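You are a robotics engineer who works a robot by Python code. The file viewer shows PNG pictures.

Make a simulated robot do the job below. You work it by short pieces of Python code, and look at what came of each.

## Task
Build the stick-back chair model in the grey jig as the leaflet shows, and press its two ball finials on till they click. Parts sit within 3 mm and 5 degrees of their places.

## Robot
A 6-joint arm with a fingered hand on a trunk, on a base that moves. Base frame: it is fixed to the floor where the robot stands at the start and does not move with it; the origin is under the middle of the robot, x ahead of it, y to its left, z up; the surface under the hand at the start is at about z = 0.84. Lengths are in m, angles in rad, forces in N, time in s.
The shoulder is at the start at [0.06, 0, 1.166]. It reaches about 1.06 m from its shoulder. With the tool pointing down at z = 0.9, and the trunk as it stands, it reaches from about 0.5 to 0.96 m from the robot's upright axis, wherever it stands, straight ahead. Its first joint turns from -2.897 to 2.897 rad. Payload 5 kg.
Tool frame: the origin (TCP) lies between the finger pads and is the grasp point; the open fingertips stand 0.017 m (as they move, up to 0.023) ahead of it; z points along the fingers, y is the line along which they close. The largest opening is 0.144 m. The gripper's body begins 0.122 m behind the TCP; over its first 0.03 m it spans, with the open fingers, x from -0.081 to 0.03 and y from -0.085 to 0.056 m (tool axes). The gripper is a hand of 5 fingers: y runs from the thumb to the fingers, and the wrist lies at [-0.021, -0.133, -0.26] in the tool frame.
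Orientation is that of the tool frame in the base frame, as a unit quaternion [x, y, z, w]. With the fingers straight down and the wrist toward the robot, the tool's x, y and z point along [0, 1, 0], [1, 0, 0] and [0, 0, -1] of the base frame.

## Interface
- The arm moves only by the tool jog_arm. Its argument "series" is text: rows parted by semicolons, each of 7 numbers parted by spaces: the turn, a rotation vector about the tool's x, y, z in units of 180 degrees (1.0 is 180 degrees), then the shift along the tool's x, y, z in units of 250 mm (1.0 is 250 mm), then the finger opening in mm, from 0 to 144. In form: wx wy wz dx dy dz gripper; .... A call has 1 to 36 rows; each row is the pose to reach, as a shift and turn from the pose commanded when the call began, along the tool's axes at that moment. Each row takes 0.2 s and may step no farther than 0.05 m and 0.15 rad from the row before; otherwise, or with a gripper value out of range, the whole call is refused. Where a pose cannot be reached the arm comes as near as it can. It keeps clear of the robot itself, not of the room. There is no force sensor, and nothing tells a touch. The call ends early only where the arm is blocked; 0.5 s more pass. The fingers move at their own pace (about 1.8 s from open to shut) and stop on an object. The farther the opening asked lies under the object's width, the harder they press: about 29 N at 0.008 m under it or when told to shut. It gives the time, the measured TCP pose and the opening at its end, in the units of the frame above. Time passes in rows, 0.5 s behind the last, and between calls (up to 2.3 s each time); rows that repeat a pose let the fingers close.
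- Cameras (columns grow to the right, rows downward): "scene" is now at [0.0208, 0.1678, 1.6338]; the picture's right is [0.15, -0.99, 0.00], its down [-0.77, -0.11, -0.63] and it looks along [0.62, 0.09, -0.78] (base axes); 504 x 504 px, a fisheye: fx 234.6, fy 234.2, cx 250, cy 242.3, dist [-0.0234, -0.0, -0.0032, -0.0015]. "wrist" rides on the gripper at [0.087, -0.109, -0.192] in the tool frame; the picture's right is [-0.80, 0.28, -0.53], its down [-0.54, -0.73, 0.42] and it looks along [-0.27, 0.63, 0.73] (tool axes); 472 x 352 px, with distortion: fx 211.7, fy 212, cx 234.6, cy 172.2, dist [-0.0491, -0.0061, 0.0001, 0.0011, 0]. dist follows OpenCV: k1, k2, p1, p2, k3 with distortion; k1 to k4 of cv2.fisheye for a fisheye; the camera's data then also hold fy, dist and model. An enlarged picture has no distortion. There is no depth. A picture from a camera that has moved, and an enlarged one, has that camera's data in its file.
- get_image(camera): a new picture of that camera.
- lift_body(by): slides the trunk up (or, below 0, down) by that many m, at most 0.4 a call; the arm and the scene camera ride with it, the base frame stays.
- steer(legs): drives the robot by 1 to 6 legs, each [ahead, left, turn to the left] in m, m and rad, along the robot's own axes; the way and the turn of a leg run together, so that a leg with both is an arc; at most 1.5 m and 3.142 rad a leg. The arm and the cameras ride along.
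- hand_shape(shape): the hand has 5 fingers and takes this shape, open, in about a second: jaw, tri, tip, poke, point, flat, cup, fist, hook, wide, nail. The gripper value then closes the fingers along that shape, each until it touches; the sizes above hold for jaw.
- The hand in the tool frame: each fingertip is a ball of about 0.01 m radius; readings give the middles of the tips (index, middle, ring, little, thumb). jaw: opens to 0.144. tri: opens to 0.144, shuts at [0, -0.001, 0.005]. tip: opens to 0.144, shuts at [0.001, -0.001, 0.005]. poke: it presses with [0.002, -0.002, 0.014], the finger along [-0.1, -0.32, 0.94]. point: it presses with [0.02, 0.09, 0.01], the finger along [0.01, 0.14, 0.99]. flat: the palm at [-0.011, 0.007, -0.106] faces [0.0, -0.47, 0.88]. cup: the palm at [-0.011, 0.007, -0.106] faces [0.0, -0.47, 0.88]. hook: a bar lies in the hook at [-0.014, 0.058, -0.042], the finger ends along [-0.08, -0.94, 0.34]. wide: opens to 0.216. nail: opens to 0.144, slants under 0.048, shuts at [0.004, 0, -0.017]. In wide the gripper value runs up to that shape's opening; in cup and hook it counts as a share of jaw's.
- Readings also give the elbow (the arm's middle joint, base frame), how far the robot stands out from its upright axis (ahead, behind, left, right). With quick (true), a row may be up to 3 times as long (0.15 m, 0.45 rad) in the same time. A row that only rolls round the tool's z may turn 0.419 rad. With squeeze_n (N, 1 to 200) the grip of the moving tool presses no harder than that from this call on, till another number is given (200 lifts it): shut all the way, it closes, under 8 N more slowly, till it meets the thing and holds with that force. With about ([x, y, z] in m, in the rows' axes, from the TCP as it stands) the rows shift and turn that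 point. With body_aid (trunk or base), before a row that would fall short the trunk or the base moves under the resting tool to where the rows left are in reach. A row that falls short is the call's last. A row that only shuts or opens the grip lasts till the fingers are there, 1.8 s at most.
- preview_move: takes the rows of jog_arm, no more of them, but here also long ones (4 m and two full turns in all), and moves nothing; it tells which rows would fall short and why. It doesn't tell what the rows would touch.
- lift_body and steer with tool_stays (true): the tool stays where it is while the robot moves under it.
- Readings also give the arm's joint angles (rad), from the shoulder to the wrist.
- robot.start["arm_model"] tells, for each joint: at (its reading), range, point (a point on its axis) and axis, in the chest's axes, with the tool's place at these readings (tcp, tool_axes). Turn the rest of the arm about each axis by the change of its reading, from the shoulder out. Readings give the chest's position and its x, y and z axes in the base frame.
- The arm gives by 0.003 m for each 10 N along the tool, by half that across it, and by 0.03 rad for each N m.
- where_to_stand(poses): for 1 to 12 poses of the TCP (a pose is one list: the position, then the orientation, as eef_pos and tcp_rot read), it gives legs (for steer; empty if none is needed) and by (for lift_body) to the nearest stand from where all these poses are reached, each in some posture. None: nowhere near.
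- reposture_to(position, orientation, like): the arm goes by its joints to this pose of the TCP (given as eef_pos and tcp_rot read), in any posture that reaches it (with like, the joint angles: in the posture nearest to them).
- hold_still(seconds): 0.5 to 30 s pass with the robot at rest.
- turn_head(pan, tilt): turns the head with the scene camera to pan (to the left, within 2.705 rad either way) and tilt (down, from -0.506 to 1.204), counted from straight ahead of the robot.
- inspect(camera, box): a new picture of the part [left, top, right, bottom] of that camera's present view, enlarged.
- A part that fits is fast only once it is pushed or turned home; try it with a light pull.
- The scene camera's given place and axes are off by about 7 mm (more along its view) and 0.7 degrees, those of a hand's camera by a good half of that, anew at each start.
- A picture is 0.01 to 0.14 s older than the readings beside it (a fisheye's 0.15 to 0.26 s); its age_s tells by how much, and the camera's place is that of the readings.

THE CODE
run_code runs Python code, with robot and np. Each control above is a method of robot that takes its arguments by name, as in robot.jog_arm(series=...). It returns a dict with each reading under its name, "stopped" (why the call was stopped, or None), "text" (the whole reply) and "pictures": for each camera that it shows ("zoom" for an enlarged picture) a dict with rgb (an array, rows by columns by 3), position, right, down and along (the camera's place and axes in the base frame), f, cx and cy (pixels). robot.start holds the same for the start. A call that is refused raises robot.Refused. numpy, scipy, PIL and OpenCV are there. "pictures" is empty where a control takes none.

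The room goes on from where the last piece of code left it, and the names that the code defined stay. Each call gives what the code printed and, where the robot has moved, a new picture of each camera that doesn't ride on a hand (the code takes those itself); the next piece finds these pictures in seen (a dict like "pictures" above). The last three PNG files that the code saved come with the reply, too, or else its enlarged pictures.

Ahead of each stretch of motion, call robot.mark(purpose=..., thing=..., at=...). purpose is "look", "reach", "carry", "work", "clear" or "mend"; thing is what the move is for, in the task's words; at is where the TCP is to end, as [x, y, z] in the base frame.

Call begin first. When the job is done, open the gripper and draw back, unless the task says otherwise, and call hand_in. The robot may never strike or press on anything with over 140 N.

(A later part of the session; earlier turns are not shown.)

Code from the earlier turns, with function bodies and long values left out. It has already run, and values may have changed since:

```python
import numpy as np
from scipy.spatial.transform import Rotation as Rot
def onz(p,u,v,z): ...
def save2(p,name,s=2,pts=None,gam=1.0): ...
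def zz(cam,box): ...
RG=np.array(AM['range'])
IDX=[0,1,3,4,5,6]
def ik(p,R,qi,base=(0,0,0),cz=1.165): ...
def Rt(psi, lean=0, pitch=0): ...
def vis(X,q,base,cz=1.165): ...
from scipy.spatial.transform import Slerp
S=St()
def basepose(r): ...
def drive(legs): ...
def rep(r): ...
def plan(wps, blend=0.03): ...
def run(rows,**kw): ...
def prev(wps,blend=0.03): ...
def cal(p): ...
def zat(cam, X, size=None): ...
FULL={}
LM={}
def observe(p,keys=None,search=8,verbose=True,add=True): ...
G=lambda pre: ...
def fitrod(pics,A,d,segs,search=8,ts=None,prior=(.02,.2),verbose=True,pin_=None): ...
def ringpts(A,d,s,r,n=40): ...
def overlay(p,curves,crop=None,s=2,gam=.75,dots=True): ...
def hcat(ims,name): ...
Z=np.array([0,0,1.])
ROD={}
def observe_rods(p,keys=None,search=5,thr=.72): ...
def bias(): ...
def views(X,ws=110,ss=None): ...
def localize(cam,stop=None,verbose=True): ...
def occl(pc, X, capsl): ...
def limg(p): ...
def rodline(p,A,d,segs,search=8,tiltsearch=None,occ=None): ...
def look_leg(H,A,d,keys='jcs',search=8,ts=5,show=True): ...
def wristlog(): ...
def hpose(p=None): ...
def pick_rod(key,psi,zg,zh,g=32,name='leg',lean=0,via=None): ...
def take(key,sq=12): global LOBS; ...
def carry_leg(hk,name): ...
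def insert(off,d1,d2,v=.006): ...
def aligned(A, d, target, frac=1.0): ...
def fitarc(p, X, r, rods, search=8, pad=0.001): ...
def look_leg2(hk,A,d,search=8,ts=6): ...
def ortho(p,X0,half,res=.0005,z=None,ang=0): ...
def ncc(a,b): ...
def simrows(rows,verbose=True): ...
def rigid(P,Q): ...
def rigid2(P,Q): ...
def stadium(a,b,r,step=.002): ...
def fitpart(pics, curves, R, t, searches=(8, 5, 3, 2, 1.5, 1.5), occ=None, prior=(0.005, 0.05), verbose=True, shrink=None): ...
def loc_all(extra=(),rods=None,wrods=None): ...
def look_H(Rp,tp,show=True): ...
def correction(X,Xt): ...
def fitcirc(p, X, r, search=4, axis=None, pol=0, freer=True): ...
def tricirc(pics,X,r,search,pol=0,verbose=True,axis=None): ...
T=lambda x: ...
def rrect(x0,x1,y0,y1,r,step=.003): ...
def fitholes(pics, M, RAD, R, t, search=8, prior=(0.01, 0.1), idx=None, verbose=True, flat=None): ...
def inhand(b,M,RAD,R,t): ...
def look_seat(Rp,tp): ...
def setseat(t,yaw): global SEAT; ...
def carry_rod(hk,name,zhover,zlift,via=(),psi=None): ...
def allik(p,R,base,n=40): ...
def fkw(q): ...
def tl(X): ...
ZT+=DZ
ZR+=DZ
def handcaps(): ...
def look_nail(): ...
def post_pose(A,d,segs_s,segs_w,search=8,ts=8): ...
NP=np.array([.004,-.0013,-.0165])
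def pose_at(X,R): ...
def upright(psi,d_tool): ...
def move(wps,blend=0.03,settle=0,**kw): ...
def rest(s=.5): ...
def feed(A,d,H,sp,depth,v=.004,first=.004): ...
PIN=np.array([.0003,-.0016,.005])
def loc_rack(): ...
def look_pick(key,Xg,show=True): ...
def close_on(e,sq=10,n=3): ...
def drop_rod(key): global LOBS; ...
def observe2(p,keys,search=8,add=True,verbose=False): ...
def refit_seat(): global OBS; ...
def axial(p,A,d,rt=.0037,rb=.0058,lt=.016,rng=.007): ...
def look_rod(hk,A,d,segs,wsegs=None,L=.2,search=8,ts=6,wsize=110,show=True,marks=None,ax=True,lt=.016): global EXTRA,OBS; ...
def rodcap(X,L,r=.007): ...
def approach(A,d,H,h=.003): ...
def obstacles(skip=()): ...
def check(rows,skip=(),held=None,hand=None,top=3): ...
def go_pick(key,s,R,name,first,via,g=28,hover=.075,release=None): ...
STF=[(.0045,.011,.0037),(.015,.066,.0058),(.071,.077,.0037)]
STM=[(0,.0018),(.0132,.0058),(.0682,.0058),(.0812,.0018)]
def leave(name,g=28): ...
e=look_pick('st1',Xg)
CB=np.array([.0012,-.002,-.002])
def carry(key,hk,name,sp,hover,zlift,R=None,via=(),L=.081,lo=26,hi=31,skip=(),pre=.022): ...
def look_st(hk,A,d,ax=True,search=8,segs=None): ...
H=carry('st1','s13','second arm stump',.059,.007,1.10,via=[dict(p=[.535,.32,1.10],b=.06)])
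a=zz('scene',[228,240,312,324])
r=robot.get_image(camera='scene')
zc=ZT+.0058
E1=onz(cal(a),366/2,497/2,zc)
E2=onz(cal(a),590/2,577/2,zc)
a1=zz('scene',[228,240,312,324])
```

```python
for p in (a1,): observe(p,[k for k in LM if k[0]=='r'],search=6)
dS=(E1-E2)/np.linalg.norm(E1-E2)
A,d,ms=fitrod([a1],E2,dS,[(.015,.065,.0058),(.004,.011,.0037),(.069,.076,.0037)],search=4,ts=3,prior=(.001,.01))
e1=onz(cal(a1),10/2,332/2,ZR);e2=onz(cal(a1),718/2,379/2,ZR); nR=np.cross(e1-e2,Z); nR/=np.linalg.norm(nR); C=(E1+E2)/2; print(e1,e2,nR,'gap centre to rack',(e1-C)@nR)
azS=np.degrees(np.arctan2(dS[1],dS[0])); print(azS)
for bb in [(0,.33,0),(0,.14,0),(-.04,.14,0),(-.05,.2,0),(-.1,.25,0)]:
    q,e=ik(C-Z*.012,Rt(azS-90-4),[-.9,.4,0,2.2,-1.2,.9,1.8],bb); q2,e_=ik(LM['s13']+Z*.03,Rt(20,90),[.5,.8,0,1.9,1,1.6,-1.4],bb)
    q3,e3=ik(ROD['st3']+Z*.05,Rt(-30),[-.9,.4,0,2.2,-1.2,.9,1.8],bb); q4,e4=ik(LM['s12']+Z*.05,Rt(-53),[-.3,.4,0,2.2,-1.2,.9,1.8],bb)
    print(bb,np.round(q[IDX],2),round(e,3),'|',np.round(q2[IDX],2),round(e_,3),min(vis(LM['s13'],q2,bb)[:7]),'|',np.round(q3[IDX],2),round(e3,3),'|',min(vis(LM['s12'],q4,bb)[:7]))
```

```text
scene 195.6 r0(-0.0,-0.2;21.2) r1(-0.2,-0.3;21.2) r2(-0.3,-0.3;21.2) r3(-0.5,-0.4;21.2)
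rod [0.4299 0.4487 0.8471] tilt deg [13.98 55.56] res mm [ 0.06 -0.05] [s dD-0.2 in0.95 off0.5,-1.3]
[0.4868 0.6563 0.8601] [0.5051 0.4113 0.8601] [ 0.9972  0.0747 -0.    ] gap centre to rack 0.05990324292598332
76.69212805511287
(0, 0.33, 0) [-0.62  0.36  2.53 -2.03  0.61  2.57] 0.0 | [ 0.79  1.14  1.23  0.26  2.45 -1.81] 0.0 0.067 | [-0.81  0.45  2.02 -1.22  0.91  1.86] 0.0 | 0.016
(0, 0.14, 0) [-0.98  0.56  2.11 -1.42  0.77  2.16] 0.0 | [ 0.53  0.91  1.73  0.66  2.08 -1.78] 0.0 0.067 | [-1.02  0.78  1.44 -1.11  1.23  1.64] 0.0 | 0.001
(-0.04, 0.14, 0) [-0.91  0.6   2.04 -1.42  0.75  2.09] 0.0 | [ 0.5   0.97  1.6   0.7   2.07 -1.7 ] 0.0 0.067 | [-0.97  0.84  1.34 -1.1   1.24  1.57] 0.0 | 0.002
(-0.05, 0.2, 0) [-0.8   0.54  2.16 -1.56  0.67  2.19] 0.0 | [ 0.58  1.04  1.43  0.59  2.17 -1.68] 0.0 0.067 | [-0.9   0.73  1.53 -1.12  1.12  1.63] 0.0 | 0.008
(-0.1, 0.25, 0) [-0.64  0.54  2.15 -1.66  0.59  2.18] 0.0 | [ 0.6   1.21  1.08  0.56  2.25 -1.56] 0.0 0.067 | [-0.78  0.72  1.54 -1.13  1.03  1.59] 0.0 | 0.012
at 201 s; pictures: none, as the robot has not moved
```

```python
import inspect as _insp
names=[n for n,v in globals().items() if callable(v) and getattr(v,'__module__',None) in ('__main__',None) and not n.startswith('_')]
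a=robot.get_image(camera='scene')['pictures']['scene']; b=robot.get_image(camera='wrist')['pictures']['wrist']
save2(a,'a.png',2); save2(b,'b.png',2)
print(S.last['text'])
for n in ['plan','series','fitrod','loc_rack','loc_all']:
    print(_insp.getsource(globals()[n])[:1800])
```

```text
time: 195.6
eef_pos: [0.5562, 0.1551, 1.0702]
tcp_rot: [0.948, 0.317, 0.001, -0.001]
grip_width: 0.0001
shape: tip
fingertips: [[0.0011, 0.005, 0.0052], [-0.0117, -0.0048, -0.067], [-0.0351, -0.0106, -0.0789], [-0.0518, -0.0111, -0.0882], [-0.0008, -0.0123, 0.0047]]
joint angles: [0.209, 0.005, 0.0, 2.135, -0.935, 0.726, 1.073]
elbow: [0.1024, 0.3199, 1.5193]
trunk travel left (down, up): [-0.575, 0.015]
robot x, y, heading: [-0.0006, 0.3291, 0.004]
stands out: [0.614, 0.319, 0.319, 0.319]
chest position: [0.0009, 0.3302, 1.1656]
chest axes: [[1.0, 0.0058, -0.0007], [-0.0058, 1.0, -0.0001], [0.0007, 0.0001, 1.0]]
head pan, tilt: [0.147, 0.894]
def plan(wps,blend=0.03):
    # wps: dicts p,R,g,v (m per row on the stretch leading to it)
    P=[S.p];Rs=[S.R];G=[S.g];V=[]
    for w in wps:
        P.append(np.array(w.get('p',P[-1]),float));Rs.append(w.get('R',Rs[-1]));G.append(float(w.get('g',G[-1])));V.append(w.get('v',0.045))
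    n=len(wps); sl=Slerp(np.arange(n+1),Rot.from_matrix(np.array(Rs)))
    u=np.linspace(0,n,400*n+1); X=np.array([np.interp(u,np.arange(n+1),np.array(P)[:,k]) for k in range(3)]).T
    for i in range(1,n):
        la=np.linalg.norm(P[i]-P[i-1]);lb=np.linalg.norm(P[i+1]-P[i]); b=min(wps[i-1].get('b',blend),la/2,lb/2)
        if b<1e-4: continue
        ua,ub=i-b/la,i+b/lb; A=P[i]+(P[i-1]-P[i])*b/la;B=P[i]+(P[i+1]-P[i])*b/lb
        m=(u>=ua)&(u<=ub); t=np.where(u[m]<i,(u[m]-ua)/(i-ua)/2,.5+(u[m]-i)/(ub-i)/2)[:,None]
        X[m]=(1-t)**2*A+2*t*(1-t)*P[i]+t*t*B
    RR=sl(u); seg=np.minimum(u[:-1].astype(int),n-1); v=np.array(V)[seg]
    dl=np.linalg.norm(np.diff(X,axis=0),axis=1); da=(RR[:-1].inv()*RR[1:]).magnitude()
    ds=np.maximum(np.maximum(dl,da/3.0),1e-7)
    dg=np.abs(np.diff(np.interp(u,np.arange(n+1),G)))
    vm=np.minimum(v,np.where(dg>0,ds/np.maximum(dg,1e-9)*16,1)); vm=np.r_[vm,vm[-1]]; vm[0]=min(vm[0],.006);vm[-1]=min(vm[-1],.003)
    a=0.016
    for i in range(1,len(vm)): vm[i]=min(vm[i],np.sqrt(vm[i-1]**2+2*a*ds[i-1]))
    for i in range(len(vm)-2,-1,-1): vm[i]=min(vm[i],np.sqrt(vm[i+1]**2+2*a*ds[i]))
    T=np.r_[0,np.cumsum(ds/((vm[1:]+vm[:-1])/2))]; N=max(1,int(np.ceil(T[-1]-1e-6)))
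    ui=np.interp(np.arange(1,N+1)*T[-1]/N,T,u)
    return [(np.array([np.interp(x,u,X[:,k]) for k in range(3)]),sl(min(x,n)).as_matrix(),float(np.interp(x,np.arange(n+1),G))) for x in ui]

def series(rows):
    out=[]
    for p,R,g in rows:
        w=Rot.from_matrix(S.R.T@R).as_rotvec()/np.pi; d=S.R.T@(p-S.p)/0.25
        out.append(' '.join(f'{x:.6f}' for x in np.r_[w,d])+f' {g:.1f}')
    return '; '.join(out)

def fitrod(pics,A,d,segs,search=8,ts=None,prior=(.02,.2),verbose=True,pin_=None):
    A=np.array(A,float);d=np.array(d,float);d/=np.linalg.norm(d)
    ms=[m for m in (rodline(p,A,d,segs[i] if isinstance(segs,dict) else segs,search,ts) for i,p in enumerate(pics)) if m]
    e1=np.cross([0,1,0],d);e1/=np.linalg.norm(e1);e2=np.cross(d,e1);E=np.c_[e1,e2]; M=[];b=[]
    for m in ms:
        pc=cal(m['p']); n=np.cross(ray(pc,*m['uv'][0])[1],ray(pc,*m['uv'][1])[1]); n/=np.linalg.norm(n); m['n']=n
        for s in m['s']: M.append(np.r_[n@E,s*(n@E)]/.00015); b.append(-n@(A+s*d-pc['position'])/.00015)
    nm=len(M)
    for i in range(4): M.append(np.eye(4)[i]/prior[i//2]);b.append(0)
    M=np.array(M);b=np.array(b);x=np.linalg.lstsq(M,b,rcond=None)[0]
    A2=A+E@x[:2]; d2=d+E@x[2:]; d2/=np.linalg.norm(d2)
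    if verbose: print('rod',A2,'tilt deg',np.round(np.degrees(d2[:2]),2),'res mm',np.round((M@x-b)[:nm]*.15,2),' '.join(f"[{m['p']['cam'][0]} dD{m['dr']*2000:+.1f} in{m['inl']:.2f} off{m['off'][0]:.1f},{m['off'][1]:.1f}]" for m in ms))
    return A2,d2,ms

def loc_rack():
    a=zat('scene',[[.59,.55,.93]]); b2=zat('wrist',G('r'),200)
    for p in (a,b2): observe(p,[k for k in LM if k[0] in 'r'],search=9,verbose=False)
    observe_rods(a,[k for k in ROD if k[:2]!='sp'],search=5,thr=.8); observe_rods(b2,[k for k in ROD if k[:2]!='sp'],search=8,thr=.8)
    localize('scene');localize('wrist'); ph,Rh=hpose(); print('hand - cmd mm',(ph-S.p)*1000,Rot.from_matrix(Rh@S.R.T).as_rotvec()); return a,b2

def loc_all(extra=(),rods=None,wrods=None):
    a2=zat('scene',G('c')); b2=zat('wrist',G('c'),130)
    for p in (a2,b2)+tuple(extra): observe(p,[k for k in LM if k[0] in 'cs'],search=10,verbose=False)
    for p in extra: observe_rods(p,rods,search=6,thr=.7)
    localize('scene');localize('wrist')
at 203 s; pictures: a.png, b.png
```

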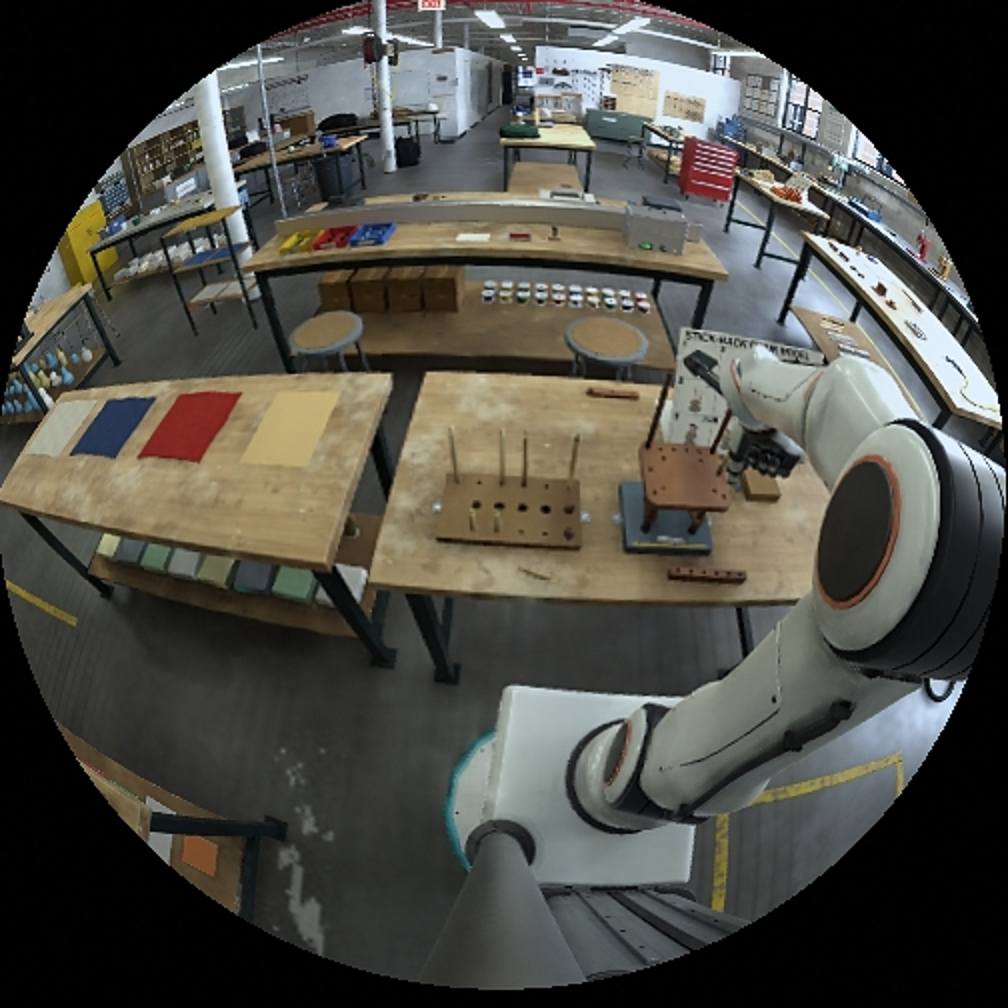

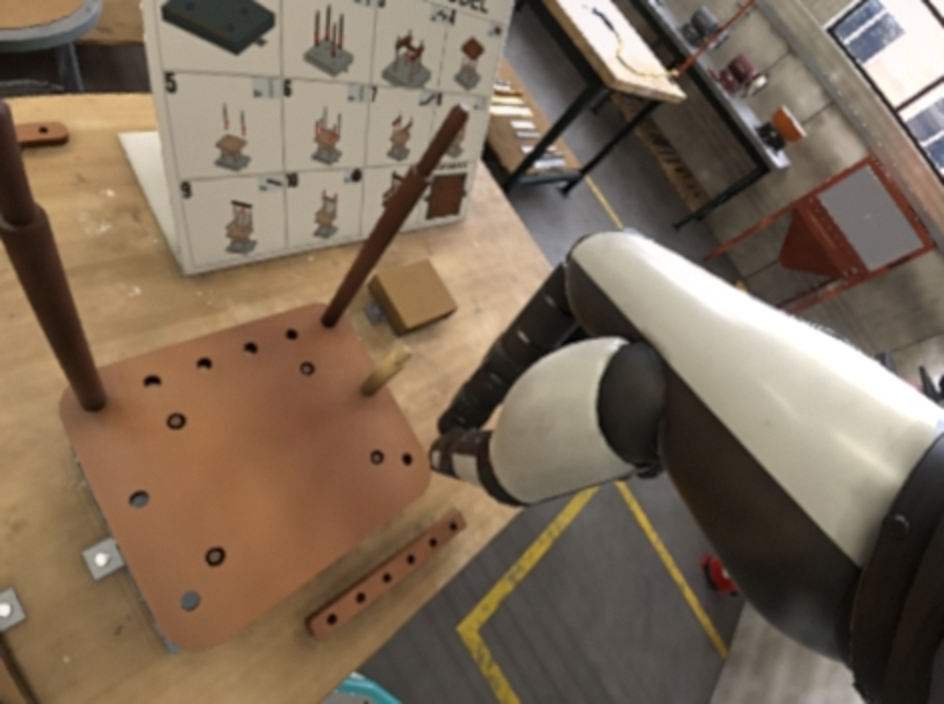

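```python
print(RG)
q0=np.array(S.last['joint angles'])
for base in [(0,.33,.006),(0,.14,.006),(-.06,.2,.006),(-.1,.33,.006),(-.1,.25,.006)]:
    print('base',base)
    for nm,p,R in [('hover',[.445,.487,1.02],Rt(-15)),('pick',[.436,.487,.8355],Rt(-15)),('s13',LM['s13']+Z*.045,Rt(20,90)),('s13b',LM['s13']+Z*.045,Rt(10,90)),('s13c',LM['s13']+Z*.045,Rt(0,90)),('s13d',LM['s13']+Z*.045,Rt(-20,90))]:
        print('  ',nm,[(np.round(q,2).tolist(),min(vis(np.array(p),q,base))) for q in allik(np.array(p),R,base,12)])
print(E1,E2,C,dS,azS,NP)
```

```text
[[-2.8623  2.8623]
 [-1.4661  2.0595]
 [ 0.      0.    ]
 [ 0.0349  2.5656]
 [-2.8623  2.8623]
 [-2.8623  2.8623]
 [-3.002   3.002 ]]
base (0, 0.33, 0.006)
   hover [([-0.8, 0.02, 0.0, 2.36, 1.14, -0.61, 0.61], np.float64(-0.032)), ([-0.8, 0.02, 0.0, 2.36, -2.37, 0.81, -2.89], np.float64(-0.032))]
   pick [([-0.81, 0.57, 0.0, 2.42, 0.09, -0.5, 1.77], np.float64(-0.055))]
   s13 [([0.59, 1.33, 0.0, 1.12, -2.24, -2.37, -1.03], np.float64(0.003)), ([0.59, 1.33, 0.0, 1.12, -1.01, 2.56, 0.2], np.float64(0.003))]
   s13b [([0.63, 1.23, 0.0, 1.32, -2.31, -2.16, -1.25], np.float64(0.001)), ([0.63, 1.23, 0.0, 1.32, -0.79, 2.35, 0.27], np.float64(0.001))]
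   s13c [([0.67, 1.14, 0.0, 1.5, -2.31, -1.99, -1.43], np.float64(-0.0)), ([0.67, 1.14, 0.0, 1.5, -0.6, 2.19, 0.29], np.float64(-0.0))]
   s13d [([0.72, 0.99, 0.0, 1.85, -2.17, -1.77, -1.73], np.float64(-0.002)), ([0.72, 0.99, 0.0, 1.85, -0.22, 1.97, 0.22], np.float64(-0.002))]
base (0, 0.14, 0.006)
   hover [([-1.16, 0.38, 0.0, 1.96, 1.29, -0.89, 0.92], np.float64(-0.028)), ([-1.16, 0.38, 0.0, 1.96, -2.38, 1.09, -2.75], np.float64(-0.028))]
   pick [([-1.18, 0.76, 0.0, 2.01, 0.8, -0.64, 1.42], np.float64(-0.024)), ([-1.18, 0.76, 0.0, 2.01, -2.72, 0.84, -2.11], np.float64(-0.024))]
   s13 [([0.34, 1.09, 0.0, 1.62, -2.33, -1.98, -1.49], np.float64(0.001)), ([0.34, 1.09, 0.0, 1.62, -0.61, 2.18, 0.23], np.float64(0.001))]
   s13b [([0.37, 1.02, 0.0, 1.79, -2.28, -1.87, -1.64], np.float64(-0.0)), ([0.37, 1.02, 0.0, 1.79, -0.43, 2.07, 0.21], np.float64(-0.0))]
   s13c [([0.39, 0.95, 0.0, 1.95, -2.18, -1.79, -1.78], np.float64(-0.001)), ([0.39, 0.95, 0.0, 1.95, -0.24, 1.98, 0.16], np.float64(-0.001))]
   s13d [([0.37, 0.85, 0.0, 2.24, -1.84, -1.73, -2.01], np.float64(-0.001)), ([0.37, 0.85, 0.0, 2.24, 0.15, 1.93, -0.02], np.float64(-0.001))]
base (-0.06, 0.2, 0.006)
   hover [([-0.97, 0.36, 0.0, 1.98, 1.22, -0.75, 0.75], np.float64(-0.015)), ([-0.97, 0.36, 0.0, 1.98, -2.37, 0.95, -2.84], np.float64(-0.015))]
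   pick [([-0.98, 0.75, 0.0, 2.03, 0.61, -0.54, 1.38], np.float64(-0.02)), ([-0.98, 0.75, 0.0, 2.03, -2.86, 0.74, -2.09], np.float64(-0.02))]
   s13 [([0.37, 1.24, 0.0, 1.28, -2.29, -2.07, -1.27], np.float64(0.001)), ([0.37, 1.24, 0.0, 1.29, -0.66, 2.27, 0.35], np.float64(0.001))]
   s13b [([0.4, 1.15, 0.0, 1.48, -2.27, -1.92, -1.45], np.float64(-0.001)), ([0.4, 1.15, 0.0, 1.48, -0.47, 2.11, 0.35], np.float64(-0.001))]
   s13c [([0.42, 1.07, 0.0, 1.67, -2.21, -1.8, -1.61], np.float64(-0.002)), ([0.42, 1.07, 0.0, 1.67, -0.28, 1.99, 0.32], np.float64(-0.002))]
   s13d [([0.42, 0.93, 0.0, 2.0, -1.93, -1.66, -1.89], np.float64(-0.002)), ([0.42, 0.93, 0.0, 2.0, 0.13, 1.86, 0.16], np.float64(-0.002))]
base (-0.1, 0.33, 0.006)
   hover [([-0.65, 0.26, 0.0, 2.11, 1.13, -0.51, 0.45], np.float64(-0.01)), ([-0.65, 0.26, 0.0, 2.11, -2.32, 0.71, -3.0], np.float64(-0.01))]
   pick [([-0.66, 0.69, 0.0, 2.17, 0.13, -0.4, 1.5], np.float64(-0.035))]
   s13 [([0.49, 1.57, 0.0, 0.62, -2.09, -2.36, -0.76], np.float64(0.002)), ([0.49, 1.57, 0.0, 0.62, -0.85, 2.55, 0.48], np.float64(0.002))]
   s13b [([0.53, 1.41, 0.0, 0.95, -2.22, -2.1, -1.08], np.float64(0.0)), ([0.53, 1.41, 0.0, 0.95, -0.64, 2.3, 0.51], np.float64(0.0))]
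   s13c [([0.55, 1.28, 0.0, 1.21, -2.24, -1.91, -1.3], np.float64(-0.001)), ([0.55, 1.28, 0.0, 1.21, -0.44, 2.11, 0.5], np.float64(-0.001))]
   s13d [([0.57, 1.09, 0.0, 1.62, -2.1, -1.66, -1.66], np.float64(-0.003)), ([0.57, 1.09, 0.0, 1.63, -0.04, 1.86, 0.39], np.float64(-0.003))]
base (-0.1, 0.25, 0.006)
   hover [([-0.82, 0.36, 0.0, 1.99, 1.18, -0.65, 0.6], np.float64(-0.006)), ([-0.82, 0.36, 0.0, 1.99, -2.35, 0.84, -2.92], np.float64(-0.006))]
   pick [([-0.83, 0.75, 0.0, 2.04, 0.45, -0.47, 1.36], np.float64(-0.022))]
   s13 [([0.4, 1.4, 0.0, 0.97, -2.22, -2.16, -1.06], np.float64(0.001)), ([0.4, 1.4, 0.0, 0.97, -0.71, 2.36, 0.45], np.float64(0.001))]
   s13b [([0.43, 1.28, 0.0, 1.22, -2.26, -1.97, -1.28], np.float64(-0.0)), ([0.43, 1.28, 0.0, 1.22, -0.51, 2.16, 0.46], np.float64(-0.0))]
   s13c [([0.45, 1.17, 0.0, 1.44, -2.22, -1.82, -1.47], np.float64(-0.002)), ([0.45, 1.17, 0.0, 1.44, -0.32, 2.01, 0.43], np.float64(-0.002))]
   s13d [([0.45, 1.01, 0.0, 1.81, -1.99, -1.62, -1.79], np.float64(-0.003)), ([0.45, 1.01, 0.0, 1.81, 0.09, 1.82, 0.3], np.float64(-0.003))]
[0.4485 0.5259 0.8473] [0.4302 0.4486 0.8473] [0.4394 0.4872 0.8473] [0.2302 0.9731 0.    ] 76.69212805511287 [ 0.004  -0.0013 -0.0165]
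at 203 s; pictures: none, as the robot has not moved
```

```python
def simpath(poses,q,bases,n=12,cz=1.165):
    # poses: list of (p,R); bases: list of base per pose
    Q=[np.array(q)]
    for i in range(1,len(poses)):
        sl=Slerp([0,1],Rot.from_matrix([poses[i-1][1],poses[i][1]])); mx=0;em=0;m6=9
        for t in np.linspace(0,1,n+1)[1:]:
            p=(1-t)*np.array(poses[i-1][0])+t*np.array(poses[i][0]); b=(1-t)*np.array(bases[i-1])+t*np.array(bases[i])
            q2,e=ik(p,sl(t).as_matrix(),Q[-1],tuple(b),cz); mx=max(mx,np.abs(q2-Q[-1]).max());em=max(em,e);m6=min(m6,abs(q2[5]));Q.append(q2)
        print(i,np.round(Q[-1],2),'step',round(mx,2),'err',round(em,4),'min|j6|',round(m6,2))
    return Q[-1]
q0=np.array(S.last['joint angles']); B0=(0,.33,.006);B1=(0,.14,.006)
Rp=Rt(-15)
simpath([(S.p,S.R),([.53,.22,1.12],Rt(-50)),([.46,.47,1.05],Rt(-35)),([.46,.47,1.05],Rt(-35)),([.44,.487,.92],Rp),([.436,.487,.8355],Rp),([.436,.487,.95],Rp),([.47,.25,1.12],Rt(5,45)),(LM['s13']+Z*.09,Rt(20,90)),(LM['s13']+Z*.04,Rt(20,90))],q0,[B0,B0,B0,B1,B1,B1,B1,B1,B1,B1])
print()
simpath([(S.p,S.R),([.53,.22,1.12],Rt(-50)),([.46,.47,1.05],Rp),([.46,.47,1.05],Rp),([.44,.487,.92],Rp),([.436,.487,.8355],Rp),([.436,.487,.95],Rp),([.47,.25,1.12],Rt(5,45)),(LM['s13']+Z*.09,Rt(20,90)),(LM['s13']+Z*.04,Rt(20,90))],q0,[B0,B0,B0,B1,B1,B1,B1,B1,B1,B1])
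```

```text
1 [-0.14  0.05  0.    2.05 -2.18  1.    2.99] step 1.93 err 0.0042 min|j6| 0.84
2 [-0.65  0.08  0.    2.12 -2.05  1.08  3.  ] step 0.04 err 0.0463 min|j6| 1.01
3 [-1.03  0.55  0.    1.55 -2.19  1.59  3.  ] step 0.06 err 0.069 min|j6| 1.11
4 [-0.97  0.58  0.    1.85 -1.92  0.87  3.  ] step 0.06 err 0.0741 min|j6| 0.87
5 [-0.92  0.75  0.    1.85 -1.79  0.64  3.  ] step 0.02 err 0.0886 min|j6| 0.64
6 [-0.99  0.52  0.    1.85 -1.95  0.95  3.  ] step 0.03 err 0.0872 min|j6| 0.67
7 [ 0.13  0.02  0.    2.33 -0.28  1.17  0.71] step 1.08 err 0.0618 min|j6| 0.25
8 [ 0.34  0.99  0.    1.65 -0.61  2.2   0.29] step 0.1 err 0.0 min|j6| 1.27
9 [ 0.34  1.1   0.    1.61 -0.61  2.18  0.23] step 0.01 err 0.0 min|j6| 2.18

1 [-0.14  0.05  0.    2.05 -2.18  1.    2.99] step 1.93 err 0.0042 min|j6| 0.84
2 [-0.67 -0.03  0.    2.28 -2.11  0.81  3.  ] step 0.05 err 0.0138 min|j6| 0.81
3 [-1.01  0.36  0.    1.82 -2.1   1.14  3.  ] step 0.05 err 0.0418 min|j6| 0.83
4 [-0.97  0.58  0.    1.85 -1.92  0.87  3.  ] step 0.02 err 0.0741 min|j6| 0.87
5 [-0.92  0.75  0.    1.85 -1.79  0.64  3.  ] step 0.02 err 0.0886 min|j6| 0.64
6 [-0.99  0.52  0.    1.85 -1.95  0.95  3.  ] step 0.03 err 0.0872 min|j6| 0.67
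7 [ 0.13  0.02  0.    2.33 -0.28  1.17  0.71] step 1.08 err 0.0618 min|j6| 0.25
8 [ 0.34  0.99  0.    1.65 -0.61  2.2   0.29] step 0.1 err 0.0 min|j6| 1.27
9 [ 0.34  1.1   0.    1.61 -0.61  2.18  0.23] step 0.01 err 0.0 min|j6| 2.18
at 203 s; pictures: none, as the robot has not moved
```

```python
print(S.p,Rot.from_matrix(S.R@Rt(-53).T).as_rotvec())
print([np.round(q,2) for q in allik(S.p,S.R,B0,40)])
for y in np.arange(.155,.6,.05):
    for psi in (-53,-35,-15):
        print(round(y,3),psi,[np.round(q[[0,4,5,6]],2).tolist() for q in allik(np.array([.55-(y-.155)*.25,y,1.09]),Rt(psi),B0,25)])
```

```text
[0.5583 0.1539 1.0714] [0. 0. 0.]
[array([ 0.  ,  0.23,  0.  ,  2.  ,  1.32, -0.63,  0.3 ])]
0.155 -53 [[0.01, -2.17, 0.87, 3.0], [0.0, 1.37, -0.67, 0.26]]
0.155 -35 [[0.11, -1.82, 0.63, 2.49], [0.11, 1.59, -0.44, -0.38]]
0.155 -15 [[0.23, 2.24, -0.39, -1.37], [0.23, -1.15, 0.59, 1.53]]
0.205 -53 [[-0.12, 1.36, -0.75, 0.41]]
0.205 -35 [[-0.02, -1.95, 0.69, 2.68], [-0.02, 1.49, -0.49, -0.16]]
0.205 -15 [[0.11, 2.07, -0.37, -1.13], [0.11, -1.31, 0.57, 1.77]]
0.255 -53 [[-0.25, 1.37, -0.84, 0.56]]
0.255 -35 [[-0.15, -2.07, 0.77, 2.84], [-0.15, 1.42, -0.57, 0.05]]
0.255 -15 [[-0.02, 1.88, -0.38, -0.85], [-0.02, -1.5, 0.58, 2.05]]
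0.305 -53 [[-0.39, 1.39, -0.94, 0.7], [-0.39, -2.31, 1.14, -3.0]]
0.305 -35 [[-0.3, -2.16, 0.87, 2.99], [-0.3, 1.38, -0.67, 0.25]]
0.305 -15 [[-0.16, 1.69, -0.42, -0.54], [-0.16, -1.71, 0.62, 2.34]]
0.355 -53 [[-0.53, 1.43, -1.05, 0.85], [-0.53, -2.34, 1.25, -2.92]]
0.355 -35 [[-0.46, 1.37, -0.77, 0.43]]
0.355 -15 [[-0.33, 1.54, -0.49, -0.24], [-0.33, -1.9, 0.69, 2.6]]
0.405 -53 [[-0.67, 1.48, -1.15, 0.98], [-0.67, -2.36, 1.35, -2.85]]
0.405 -35 [[-0.61, 1.38, -0.88, 0.6]]
0.405 -15 [[-0.49, 1.44, -0.58, 0.02], [-0.49, -2.05, 0.78, 2.81]]
0.455 -53 [[-0.8, 1.53, -1.24, 1.11], [-0.8, -2.37, 1.44, -2.79]]
0.455 -35 [[-0.76, 1.41, -0.99, 0.76], [-0.76, -2.32, 1.18, -2.97]]
0.455 -15 [[-0.66, 1.39, -0.68, 0.25], [-0.66, -2.16, 0.88, 2.99]]
0.505 -53 [[-0.92, 1.59, -1.33, 1.22], [-0.92, -2.37, 1.53, -2.74]]
0.505 -35 [[-0.89, 1.44, -1.08, 0.89], [-0.89, -2.35, 1.28, -2.9]]
0.505 -15 [[-0.81, 1.37, -0.78, 0.44]]
0.555 -53 [[-1.03, 1.65, -1.41, 1.32], [-1.03, -2.37, 1.61, -2.7]]
0.555 -35 [[-1.01, 1.49, -1.17, 1.01], [-1.01, -2.36, 1.37, -2.84]]
0.555 -15 [[-0.95, 1.37, -0.87, 0.6]]
at 203 s; pictures: none, as the robot has not moved
```

```python
print(robot.start['arm_model'])
import dis
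used=set()
for n in names:
    f=globals()[n]
    if hasattr(f,'__code__'):
        def rec(c):
            for i in dis.get_instructions(c):
                if i.opname in('LOAD_GLOBAL',): used.add(i.argval)
            for k in c.co_consts:
                if hasattr(k,'co_code'): rec(k)
        rec(f.__code__)
import builtins
print(sorted(u for u in used if not hasattr(builtins,u) and not callable(globals().get(u))))
```

```text
{'at': [0.41434, -0.21031, 0.0, 2.26072, 0.32917, 0.6271, -0.92729], 'range': [[-2.86234, 2.86234], [-1.46608, 2.05949], [0.0, 0.0], [0.03491, 2.56563], [-2.86234, 2.86234], [-2.86234, 2.86234], [-3.00197, 3.00197]], 'point': [[0.0596, -0.0001, -0.1714], [0.0595, -0.0002, 0.0003], [0.0392, 0.0087, 0.104], [0.0269, 0.0141, 0.3544], [0.15, -0.0401, 0.3285], [0.3766, -0.1397, 0.1999], [0.4188, -0.1397, 0.144]], 'axis': [[0.0004, 0.0001, -1.0], [0.4026, 0.9154, 0.0003], [0.0, 0.0, 0.0], [0.4026, 0.9154, 0.0003], [0.8123, -0.3571, -0.4612], [0.8543, 0.5195, 0.0179], [0.6022, 0.0, -0.7983]], 'slides': [False, False, False, False, False, False, False], 'tcp': [0.5101, -0.1184, -0.0603], 'tool_axes': [[0.0, 1.0, 0.0001], [1.0, 0.0, 0.0005], [0.0005, 0.0001, -1.0]]}
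['AX', 'CAL', 'CAMR', 'CAMT', 'CB', 'EXTRA', 'FREE', 'FULL', 'Gp', 'HAND', 'HBODY', 'HCUR', 'HM', 'HT', 'IDX', 'Image', 'ImageDraw', 'LEGI', 'LF', 'LM', 'LOBS', 'LR', 'LT', 'NP', 'OBS', 'PBIAS', 'PIN', 'PINCH', 'PLACED', 'POSEC', 'PT', 'RG', 'ROD', 'Rh', 'Rm', 'S', 'SCUR', 'SEAT', 'SEG', 'SKK', 'SM', 'SR', 'STAND', 'STF', 'STM', 'T0', 'TIP', 'VIA', 'WLOG', 'XOB', 'Z', 'ZR', 'cv2', 'ndi', 'np', 'ph', 'pm', 'q0', 'robot']
at 203 s; pictures: none, as the robot has not moved
```

```python
q0=np.array(robot.start['arm_model']['at'])
qn=lambda: np.array(S.last['joint angles'])
print([np.round(q,2) for q in allik(S.p,S.R,B0,30)])
for base in [(0,.33,.006),(0,.14,.006),(-.06,.2,.006),(-.08,.33,.006)]:
    print('base',base)
    for nm,p,R in [('hover',[.445,.487,1.02],Rt(-15)),('pick',[.436,.487,.8355],Rt(-15)),('s13',LM['s13']+Z*.045,Rt(20,90)),('s13c',LM['s13']+Z*.045,Rt(0,90)),('s13d',LM['s13']+Z*.045,Rt(-20,90))]:
        print('  ',nm,[(np.round(q,2).tolist(),float(min(vis(np.array(p),q,base)))) for q in allik(np.array(p),R,base,14)])
simpath([(S.p,S.R),([.53,.22,1.12],Rt(-50)),([.48,.47,1.05],Rt(-35)),([.48,.47,1.05],Rt(-35)),([.44,.487,.92],Rp),([.436,.487,.8355],Rp),([.436,.487,.95],Rp),([.47,.25,1.12],Rt(5,45)),(LM['s13']+Z*.09,Rt(20,90)),(LM['s13']+Z*.04,Rt(20,90))],qn(),[B0,B0,B0,B1,B1,B1,B1,B1,B1,B1])
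```

```text
[array([ 0.21,  0.01,  0.  ,  2.13,  2.59, -0.73, -1.7 ]), array([ 0.21,  0.01,  0.  ,  2.13, -0.93,  0.73,  1.06])]
base (0, 0.33, 0.006)
   hover [([-0.59, -0.2, 0.0, 2.49, 2.4, -0.71, -1.39], -0.032), ([-0.59, -0.2, 0.0, 2.49, -1.1, 0.71, 1.39], -0.032)]
   pick [([-0.61, 0.35, 0.0, 2.54, 1.36, -0.6, -0.23], -0.055), ([-0.61, 0.35, 0.0, 2.54, -2.09, 0.6, 2.6], -0.055)]
   s13 [([0.79, 1.11, 0.0, 1.24, 0.25, 2.47, -1.8], 0.003)]
   s13c [([0.88, 0.93, 0.0, 1.63, -1.05, -2.09, 2.86], -0.0), ([0.88, 0.93, 0.0, 1.63, 0.67, 2.09, -1.71], -0.0)]
   s13d [([0.93, 0.77, 0.0, 1.98, -0.91, -1.87, 2.56], -0.002), ([0.93, 0.77, 0.0, 1.98, 1.04, 1.87, -1.78], -0.002)]
base (0, 0.14, 0.006)
   hover [([-0.96, 0.16, 0.0, 2.09, 2.55, -0.99, -1.08], -0.028), ([-0.96, 0.16, 0.0, 2.09, -1.12, 0.99, 1.53], -0.028)]
   pick [([-0.97, 0.55, 0.0, 2.13, 2.07, -0.74, -0.58], -0.024), ([-0.97, 0.55, 0.0, 2.13, -1.46, 0.74, 2.17], -0.024)]
   s13 [([0.54, 0.88, 0.0, 1.74, -1.07, -2.08, 2.79], 0.001), ([0.54, 0.88, 0.0, 1.74, 0.66, 2.08, -1.77], 0.001)]
   s13c [([0.6, 0.74, 0.0, 2.07, -0.92, -1.88, 2.51], -0.001), ([0.6, 0.74, 0.0, 2.07, 1.02, 1.88, -1.84], -0.001)]
   s13d [([0.58, 0.63, 0.0, 2.37, -0.57, -1.83, 2.27], -0.001), ([0.58, 0.63, 0.0, 2.37, 1.41, 1.83, -2.02], -0.001)]
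base (-0.06, 0.2, 0.006)
   hover [([-0.76, 0.15, 0.0, 2.11, 2.48, -0.85, -1.25], -0.015), ([-0.76, 0.15, 0.0, 2.11, -1.11, 0.85, 1.44], -0.015)]
   pick [([-0.78, 0.54, 0.0, 2.16, 1.87, -0.64, -0.62], -0.02), ([-0.78, 0.54, 0.0, 2.16, -1.6, 0.64, 2.19], -0.02)]
   s13 [([0.58, 1.03, 0.0, 1.41, 0.6, 2.17, -1.65], 0.001)]
   s13c [([0.63, 0.85, 0.0, 1.8, -0.94, -1.89, 2.67], -0.002), ([0.63, 0.85, 0.0, 1.8, 0.98, 1.89, -1.68], -0.002)]
   s13d [([0.62, 0.71, 0.0, 2.13, -0.66, -1.76, 2.39], -0.002), ([0.62, 0.71, 0.0, 2.13, 1.39, 1.76, -1.84], -0.002)]
base (-0.08, 0.33, 0.006)
   hover [([-0.47, -0.01, 0.0, 2.29, 2.39, -0.62, -1.51], -0.01), ([-0.47, -0.01, 0.0, 2.29, -1.07, 0.62, 1.31], -0.01)]
   pick [([-0.48, 0.44, 0.0, 2.35, 1.37, -0.52, -0.44], -0.039), ([-0.48, 0.44, 0.0, 2.35, -2.03, 0.52, 2.44], -0.039)]
   s13 [([0.71, 1.29, 0.0, 0.88, -0.86, -2.46, -2.83], 0.002), ([0.71, 1.29, 0.0, 0.88, 0.38, 2.46, -1.59], 0.002)]
   s13c [([0.78, 1.03, 0.0, 1.4, -0.99, -2.03, 2.95], -0.001), ([0.78, 1.03, 0.0, 1.4, 0.79, 2.03, -1.55], -0.001)]
   s13d [([0.8, 0.85, 0.0, 1.8, -0.84, -1.78, 2.61], -0.003), ([0.8, 0.85, 0.0, 1.8, 1.19, 1.78, -1.64], -0.003)]
1 [ 0.06 -0.16  0.    2.18 -0.91  0.9   0.99] step 0.02 err 0.0 min|j6| 0.74
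2 [-0.58 -0.1   0.    2.3  -1.1   1.01  1.46] step 0.06 err 0.0 min|j6| 0.91
3 [-0.91  0.25  0.    1.9  -1.1   1.3   1.55] step 0.04 err 0.0 min|j6| 1.04
4 [-0.97  0.35  0.    2.14 -1.27  0.83  1.87] step 0.04 err 0.0 min|j6| 0.83
5 [-0.97  0.55  0.    2.13 -1.46  0.74  2.17] step 0.03 err 0.0 min|j6| 0.74
6 [-0.97  0.28  0.    2.14 -1.22  0.88  1.77] step 0.03 err 0.0 min|j6| 0.75
7 [ 0.33 -0.19  0.    2.45  0.99  1.07 -1.29] step 1.08 err 0.0007 min|j6| 0.15
8 [ 0.54  0.77  0.    1.78  0.65  2.1  -1.72] step 0.1 err 0.0 min|j6| 1.17
9 [ 0.54  0.89  0.    1.74  0.66  2.08 -1.77] step 0.01 err 0.0 min|j6| 2.08
at 203 s; pictures: none, as the robot has not moved
```

```python
Rp=Rt(-15)
w1=[dict(p=[.53,.22,1.12],R=Rt(-50)),dict(p=[.46,.47,1.05],R=Rt(-25)),dict(p=[.44,.487,.92],R=Rp),dict(p=[.438,.485,.8355],R=Rp)]
prev(w1)
w2=w1+[dict(p=[.44,.487,.95]),dict(p=[.47,.35,1.12],R=Rt(-30,15)),dict(p=[.5,.17,1.14],R=Rt(-20,55)),dict(p=LM['s13']+Z*.09,R=Rt(0,90)),dict(p=LM['s13']+Z*.04)]
prev(w2)
simpath([(S.p,S.R)]+[(w['p'],w.get('R',None) if w.get('R',None) is not None else (Rp if i==4 else Rt(0,90))) for i,w in enumerate(w2)],qn(),[B0]*12)
```

```text
15 rows every row is in reach
fingertips at the last pose, as now bent (base frame): [[0.443, 0.487, 0.83], [0.429, 0.476, 0.902], [0.419, 0.455, 0.914], [0.413, 0.439, 0.923], [0.426, 0.489, 0.83]]
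34 rows would fall short: row 17, 18 (row 17: joint 3 at its end (1 is at the shoulder); short by 0.011 m and 0.017 rad; another posture of the arm reaches the last pose; with body_aid the robot looks for a place from which the rows are in reach)
fingertips at the last pose, as now bent (base frame): [[0.561, 0.163, 1.043], [0.551, 0.091, 1.029], [0.545, 0.079, 1.006], [0.544, 0.071, 0.989], [0.544, 0.163, 1.04]]
1 [ 0.06 -0.16  0.    2.18 -0.91  0.9   0.99] step 0.02 err 0.0 min|j6| 0.74
2 [-0.57 -0.2   0.    2.4  -1.07  0.88  1.36] step 0.06 err 0.0 min|j6| 0.88
3 [-0.6   0.06  0.    2.56 -1.58  0.56  2.03] step 0.08 err 0.0 min|j6| 0.56
4 [-0.6   0.35  0.    2.54 -2.1   0.6   2.6 ] step 0.05 err 0.0 min|j6| 0.55
5 [-0.6  -0.03  0.    2.55 -1.4   0.59  1.82] step 0.07 err 0.0 min|j6| 0.55
6 [-0.04 -0.52  0.    2.49 -0.46  0.59  0.72] step 0.1 err 0.0034 min|j6| 0.54
7 [ 0.95  0.09  0.    2.2   0.9   1.36 -1.41] step 0.34 err 0.0 min|j6| 0.51
8 [ 0.88  0.83  0.    1.67  0.67  2.11 -1.66] step 0.07 err 0.0 min|j6| 1.42
9 [ 0.88  0.94  0.    1.63  0.67  2.09 -1.72] step 0.01 err 0.0 min|j6| 2.09
at 205 s; pictures: scene
```

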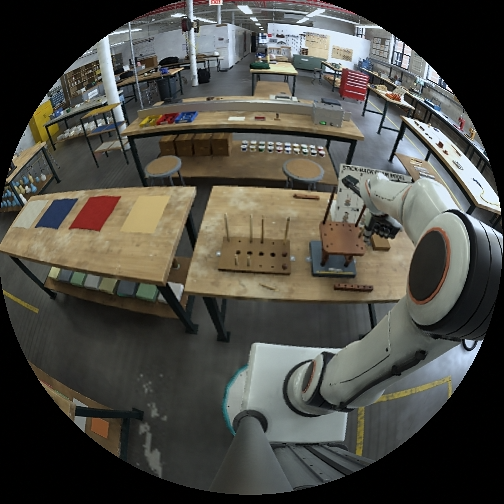

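```python
robot.mark(purpose='mend',thing='dropped arm stump',at=[0.437,0.487,0.836])
drive([[-0.06,0,0]])
b_,h_=basepose(S.last); print(b_,h_)
wp=[dict(p=S.p+[-.005,.03,.03],b=.02),dict(p=[.45,.40,1.07],R=Rt(-28),b=.05),dict(p=[.44,.48,.99],R=Rt(-15))]
rows=plan(wp); c=check(rows); simrows(rows)
if c>.01:
    run(rows)
    r=robot.hand_shape(shape='nail'); S.last=r; S.g=144.; rep(r); print(r['fingertips'])
```

```text
t 206.8 pos [0.4965 0.1554 1.0688] err mm [-0.9  3.  -2.6] rot err [ 0.0025 -0.0013 -0.0004] w 0.0001 stop None
  tips [0.0011, 0.005, 0.0052] [-0.0008, -0.0123, 0.0047] q [0.208, 0.007, 0.0, 2.135, -0.935, 0.726, 1.075] chest [-0.06, 0.3287, 1.1654]
[-0.06    0.3287] 0.005799934963979348
clearance mm (row,part): [('seat', 62, 0, 3), ('stRMt', 86, 0, 4), ('stRM', 88, 0, 3)] rows 11
rows 11 max joint step 0.11 max err 0.0 end [-0.49 -0.01  0.    2.39 -1.2   0.57  1.49] min|j6| 0.57 j4 2.13 2.39 j7 1.04 1.49
t 210.3 pos [0.4402 0.4826 0.9878] err mm [ 0.2  2.6 -2.2] rot err [-0.0024  0.0032 -0.0036] w 0.0001 stop None
  tips [0.0011, 0.005, 0.0052] [-0.0008, -0.0123, 0.0047] q [-0.492, 0.0, 0.0, 2.382, -1.201, 0.579, 1.497] chest [-0.0604, 0.3304, 1.1658]
t 211.3 pos [0.4404 0.4826 0.988 ] err mm [ 0.4  2.6 -2. ] rot err [-0.0028  0.0004 -0.0036] w 0.1299 stop None
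  tips [-0.0002, 0.0748, 0.0064] [0.0012, -0.0776, 0.0039] q [-0.492, -0.002, 0.0, 2.381, -1.201, 0.579, 1.497] chest [-0.0604, 0.3304, 1.1658]
[[-0.0002, 0.0748, 0.0064], [-0.0117, -0.0048, -0.067], [-0.0351, -0.0106, -0.0789], [-0.0518, -0.0111, -0.0882], [0.0012, -0.0776, 0.0039]]
at 211 s; pictures: scene
```

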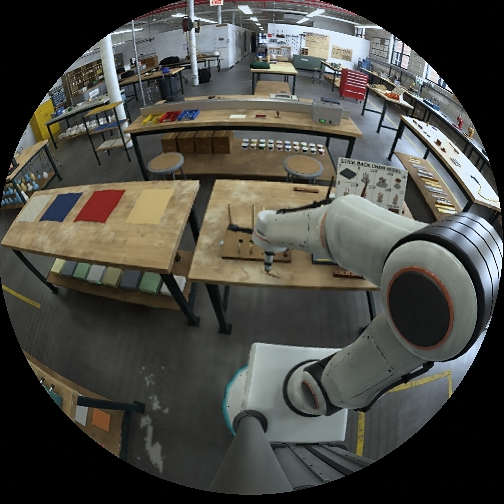

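```python
a,b2=loc_rack()
b=zat('wrist',[C],110)
SEGL=[(0.004,0.011,.0037),(.015,.065,.0058),(.069,.076,.0037)]
cv=[ringpts(E2,dS,s,r_,16) for s,r_ in [(0,.0018),(.013,.0058),(.067,.0058),(.08,.0018)]]
a1=zat('scene',[C])
hcat([overlay(a1,cv,([C],200,200),2),overlay(b,cv,None,2)],'o.png')
save2(FULL['wrist'],'b.png',2)
```

```text
scene 211.3 st2(1.5,1.4;+0.3)
wrist 211.3 st2(1.2,1.1;+0.2) st3(1.6,1.7;+0.1)
 loc scene 0 1 [ 0.0003  0.     -0.     -0.      0.0007 -0.0001] rms 0.05 max 0.05
 loc wrist 4 2 [ 0.      0.0003  0.0003 -0.001   0.0023 -0.0002] rms 0.2 max 0.36
hand - cmd mm [ 1.6177  1.4594 -3.8353] [-0.0036 -0.0047 -0.0042]
at 214 s; pictures: o.png, b.png
```

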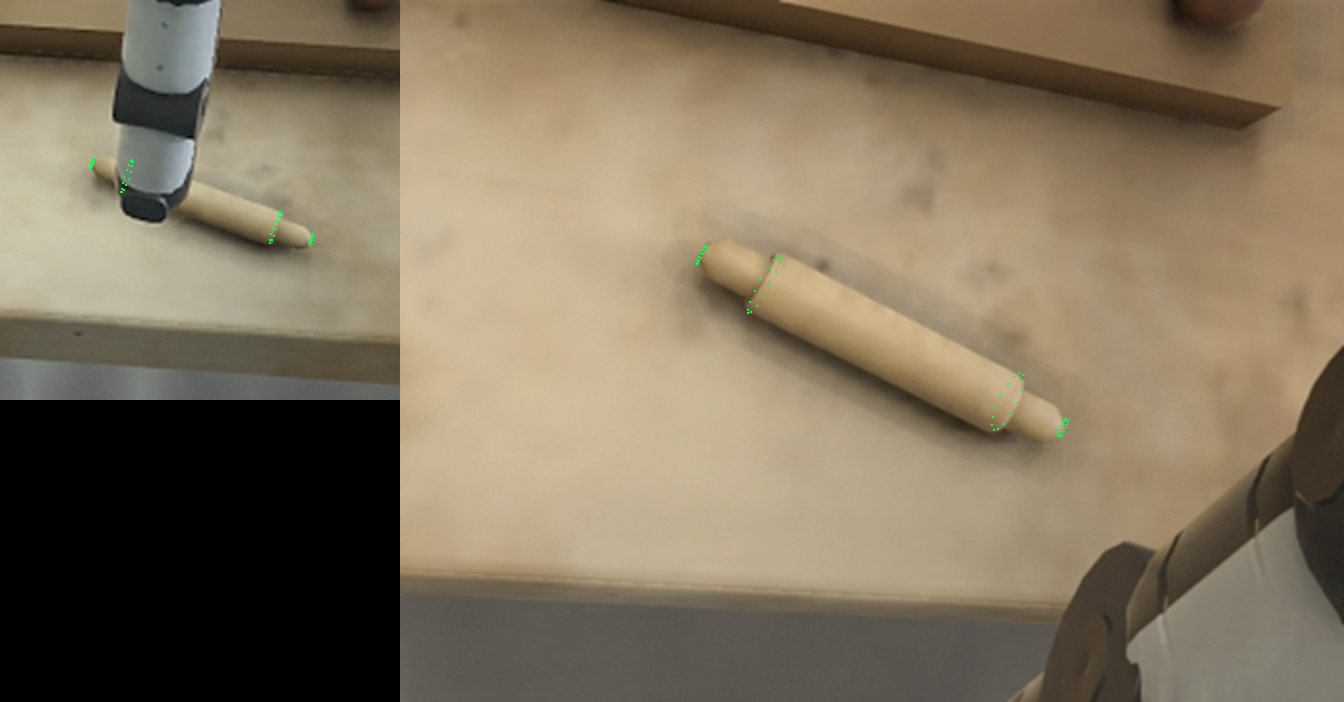

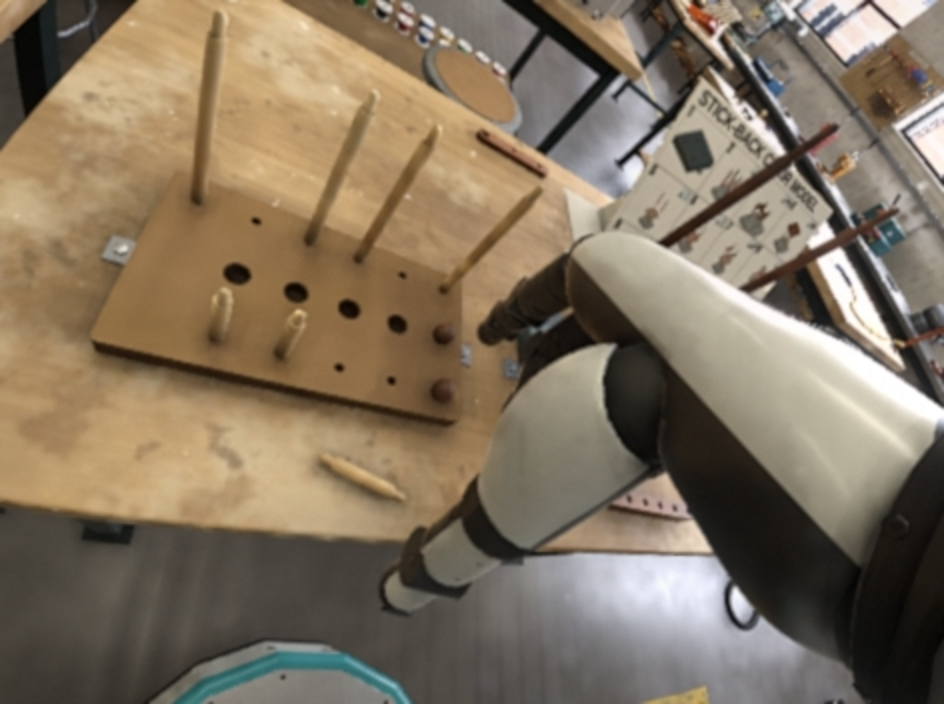

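```python
ph,Rh=hpose(); S.p=ph.copy()
A_,d_,ms=fitrod([b],E2,dS,SEGL,search=4,ts=3,prior=(.02,.2))
m=ms[0]; P_=[onz(cal(b),*uv,0.8473) for uv in m['uv']]; dl=(P_[1]-P_[0]); dl/=np.linalg.norm(dl); print(P_,np.degrees(np.arctan2(dl[1],dl[0])))
dS=dl*np.sign(dl@dS); E2=P_[0]+dS*((E2-P_[0])@dS); E1=E2+dS*.08; C=(E1+E2)/2; azS=np.degrees(np.arctan2(dS[1],dS[0])); print(E2,E1,azS)
NP=np.array([.0033,-.0006,-.017]); Rp=Rt(azS-90-2)
Xp=E2+dS*.046; tg=Xp-Rp@NP; tg[2]=.8355; print(tg)
rows=plan([dict(p=np.r_[tg[:2],.95]+[-.004,0,0],R=Rp,g=50,b=.015),dict(p=np.r_[tg[:2],.872],g=21,v=.025)])
simrows(rows); run(rows+[rows[-1]]*2); rest(); print(S.last['fingertips'])
```

```text
rod [0.4294 0.4488 0.847 ] tilt deg [14.32 55.48] res mm [ 0. -0.] [w dD+0.3 in0.96 off2.1,-2.1]
[array([0.4304, 0.4528, 0.8473]), array([0.4483, 0.5214, 0.8473])] 75.40551227456193
[0.4294 0.4488 0.8473] [0.4495 0.5263 0.8473] 75.40551227456193
[0.4406 0.49   0.8355]
rows 11 max joint step 0.15 max err 0.0 end [-0.52  0.32  0.    2.39 -1.81  0.53  2.25] min|j6| 0.52 j4 2.39 2.4 j7 1.55 2.25
t 219.3 pos [0.4392 0.4912 0.8751] err mm [-1.4  1.2  3.1] rot err [0.     0.     0.0014] w 0.0215 stop None
  tips [0.0039, 0.0185, -0.0171] [0.0027, -0.022, -0.0192] q [-0.522, 0.307, 0.0, 2.398, -1.792, 0.527, 2.238] chest [-0.0602, 0.3305, 1.1658]
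t 219.8 pos [0.4392 0.4912 0.8751] err mm [-1.4  1.2  3.1] rot err [0.     0.     0.0014] w 0.0212 stop None
  tips [0.0034, 0.0212, -0.0169] [0.004, -0.022, -0.0184] q [-0.522, 0.307, 0.0, 2.398, -1.792, 0.527, 2.238] chest [-0.0602, 0.3305, 1.1658]
[[0.0034, 0.0212, -0.0169], [-0.0117, -0.0058, -0.0674], [-0.0358, -0.0101, -0.0786], [-0.0519, -0.012, -0.0871], [0.004, -0.022, -0.0184]]
at 220 s; pictures: scene
```

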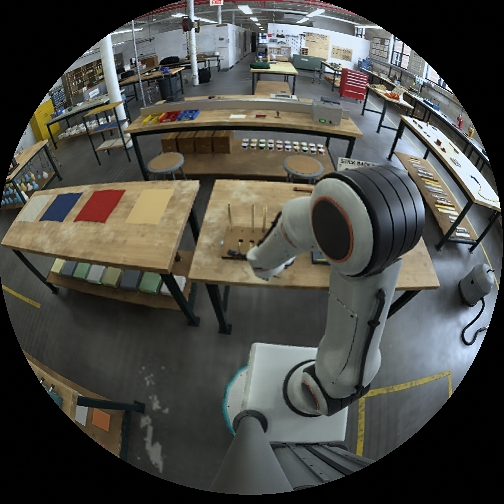

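```python
b2=zat('wrist',G('r'),200); observe(b2,[k for k in LM if k[0]=='r'],search=9); observe_rods(b2,['st2','st3'],search=8,thr=.8); localize('wrist')
ph,Rh=hpose(); print('hand-cmd',(ph-S.p)*1000,Rot.from_matrix(Rh@S.R.T).as_rotvec())
b=zat('wrist',[C+[.012,0,.01]],170)
t=np.array(S.last['fingertips']); mid=ph+Rh@((t[0]+t[4])/2); print('mid',mid,'lateral mm',np.cross(dS,mid-E2)[2]*1000,'along',(mid-E2)@dS)
cv=[ringpts(E2,dS,s,r_,16) for s,r_ in [(0,.0018),(.013,.0058),(.067,.0058),(.08,.0018)]]+[[ph+Rh@t[0],ph+Rh@t[4]]]
hcat([overlay(b,cv,None,2)],'o.png'); save2(FULL['wrist'],'b.png',2)
A_,d_,ms=fitrod([b],E2,dS,SEGL,search=4,ts=3,prior=(.02,.2))
m=ms[0]; P_=[onz(cal(b),*uv,0.8473) for uv in m['uv']]; print(P_,[np.cross(dS,p_-E2)[2]*1000 for p_ in P_])
```

```text
wrist 219.8 r0(-0.1,-1.3;20.8) r1(-0.4,-1.5;20.8)
wrist 219.8 st3(1.4,1.7;+0.2)
 loc wrist 2 1 [ 0.0002  0.0006  0.0006 -0.0005 -0.0001 -0.0002] rms 0.07 max 0.11
hand-cmd [-1.2912 -0.0438  1.9288] [-0.0001 -0.004   0.0004]
mid [0.4399 0.4936 0.8916] lateral mm 1.0943981777844936 along 0.04600974344659715
rod [0.4291 0.4489 0.8472] tilt deg [14.6  55.41] res mm [ 0. -0.] [w dD+0.2 in0.96 off0.4,0.2]
[array([0.4396, 0.489 , 0.8473]), array([0.4482, 0.5214, 0.8473])] [np.float64(0.20475670782708205), np.float64(0.08658738429595872)]
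at 220 s; pictures: o.png, b.png
```

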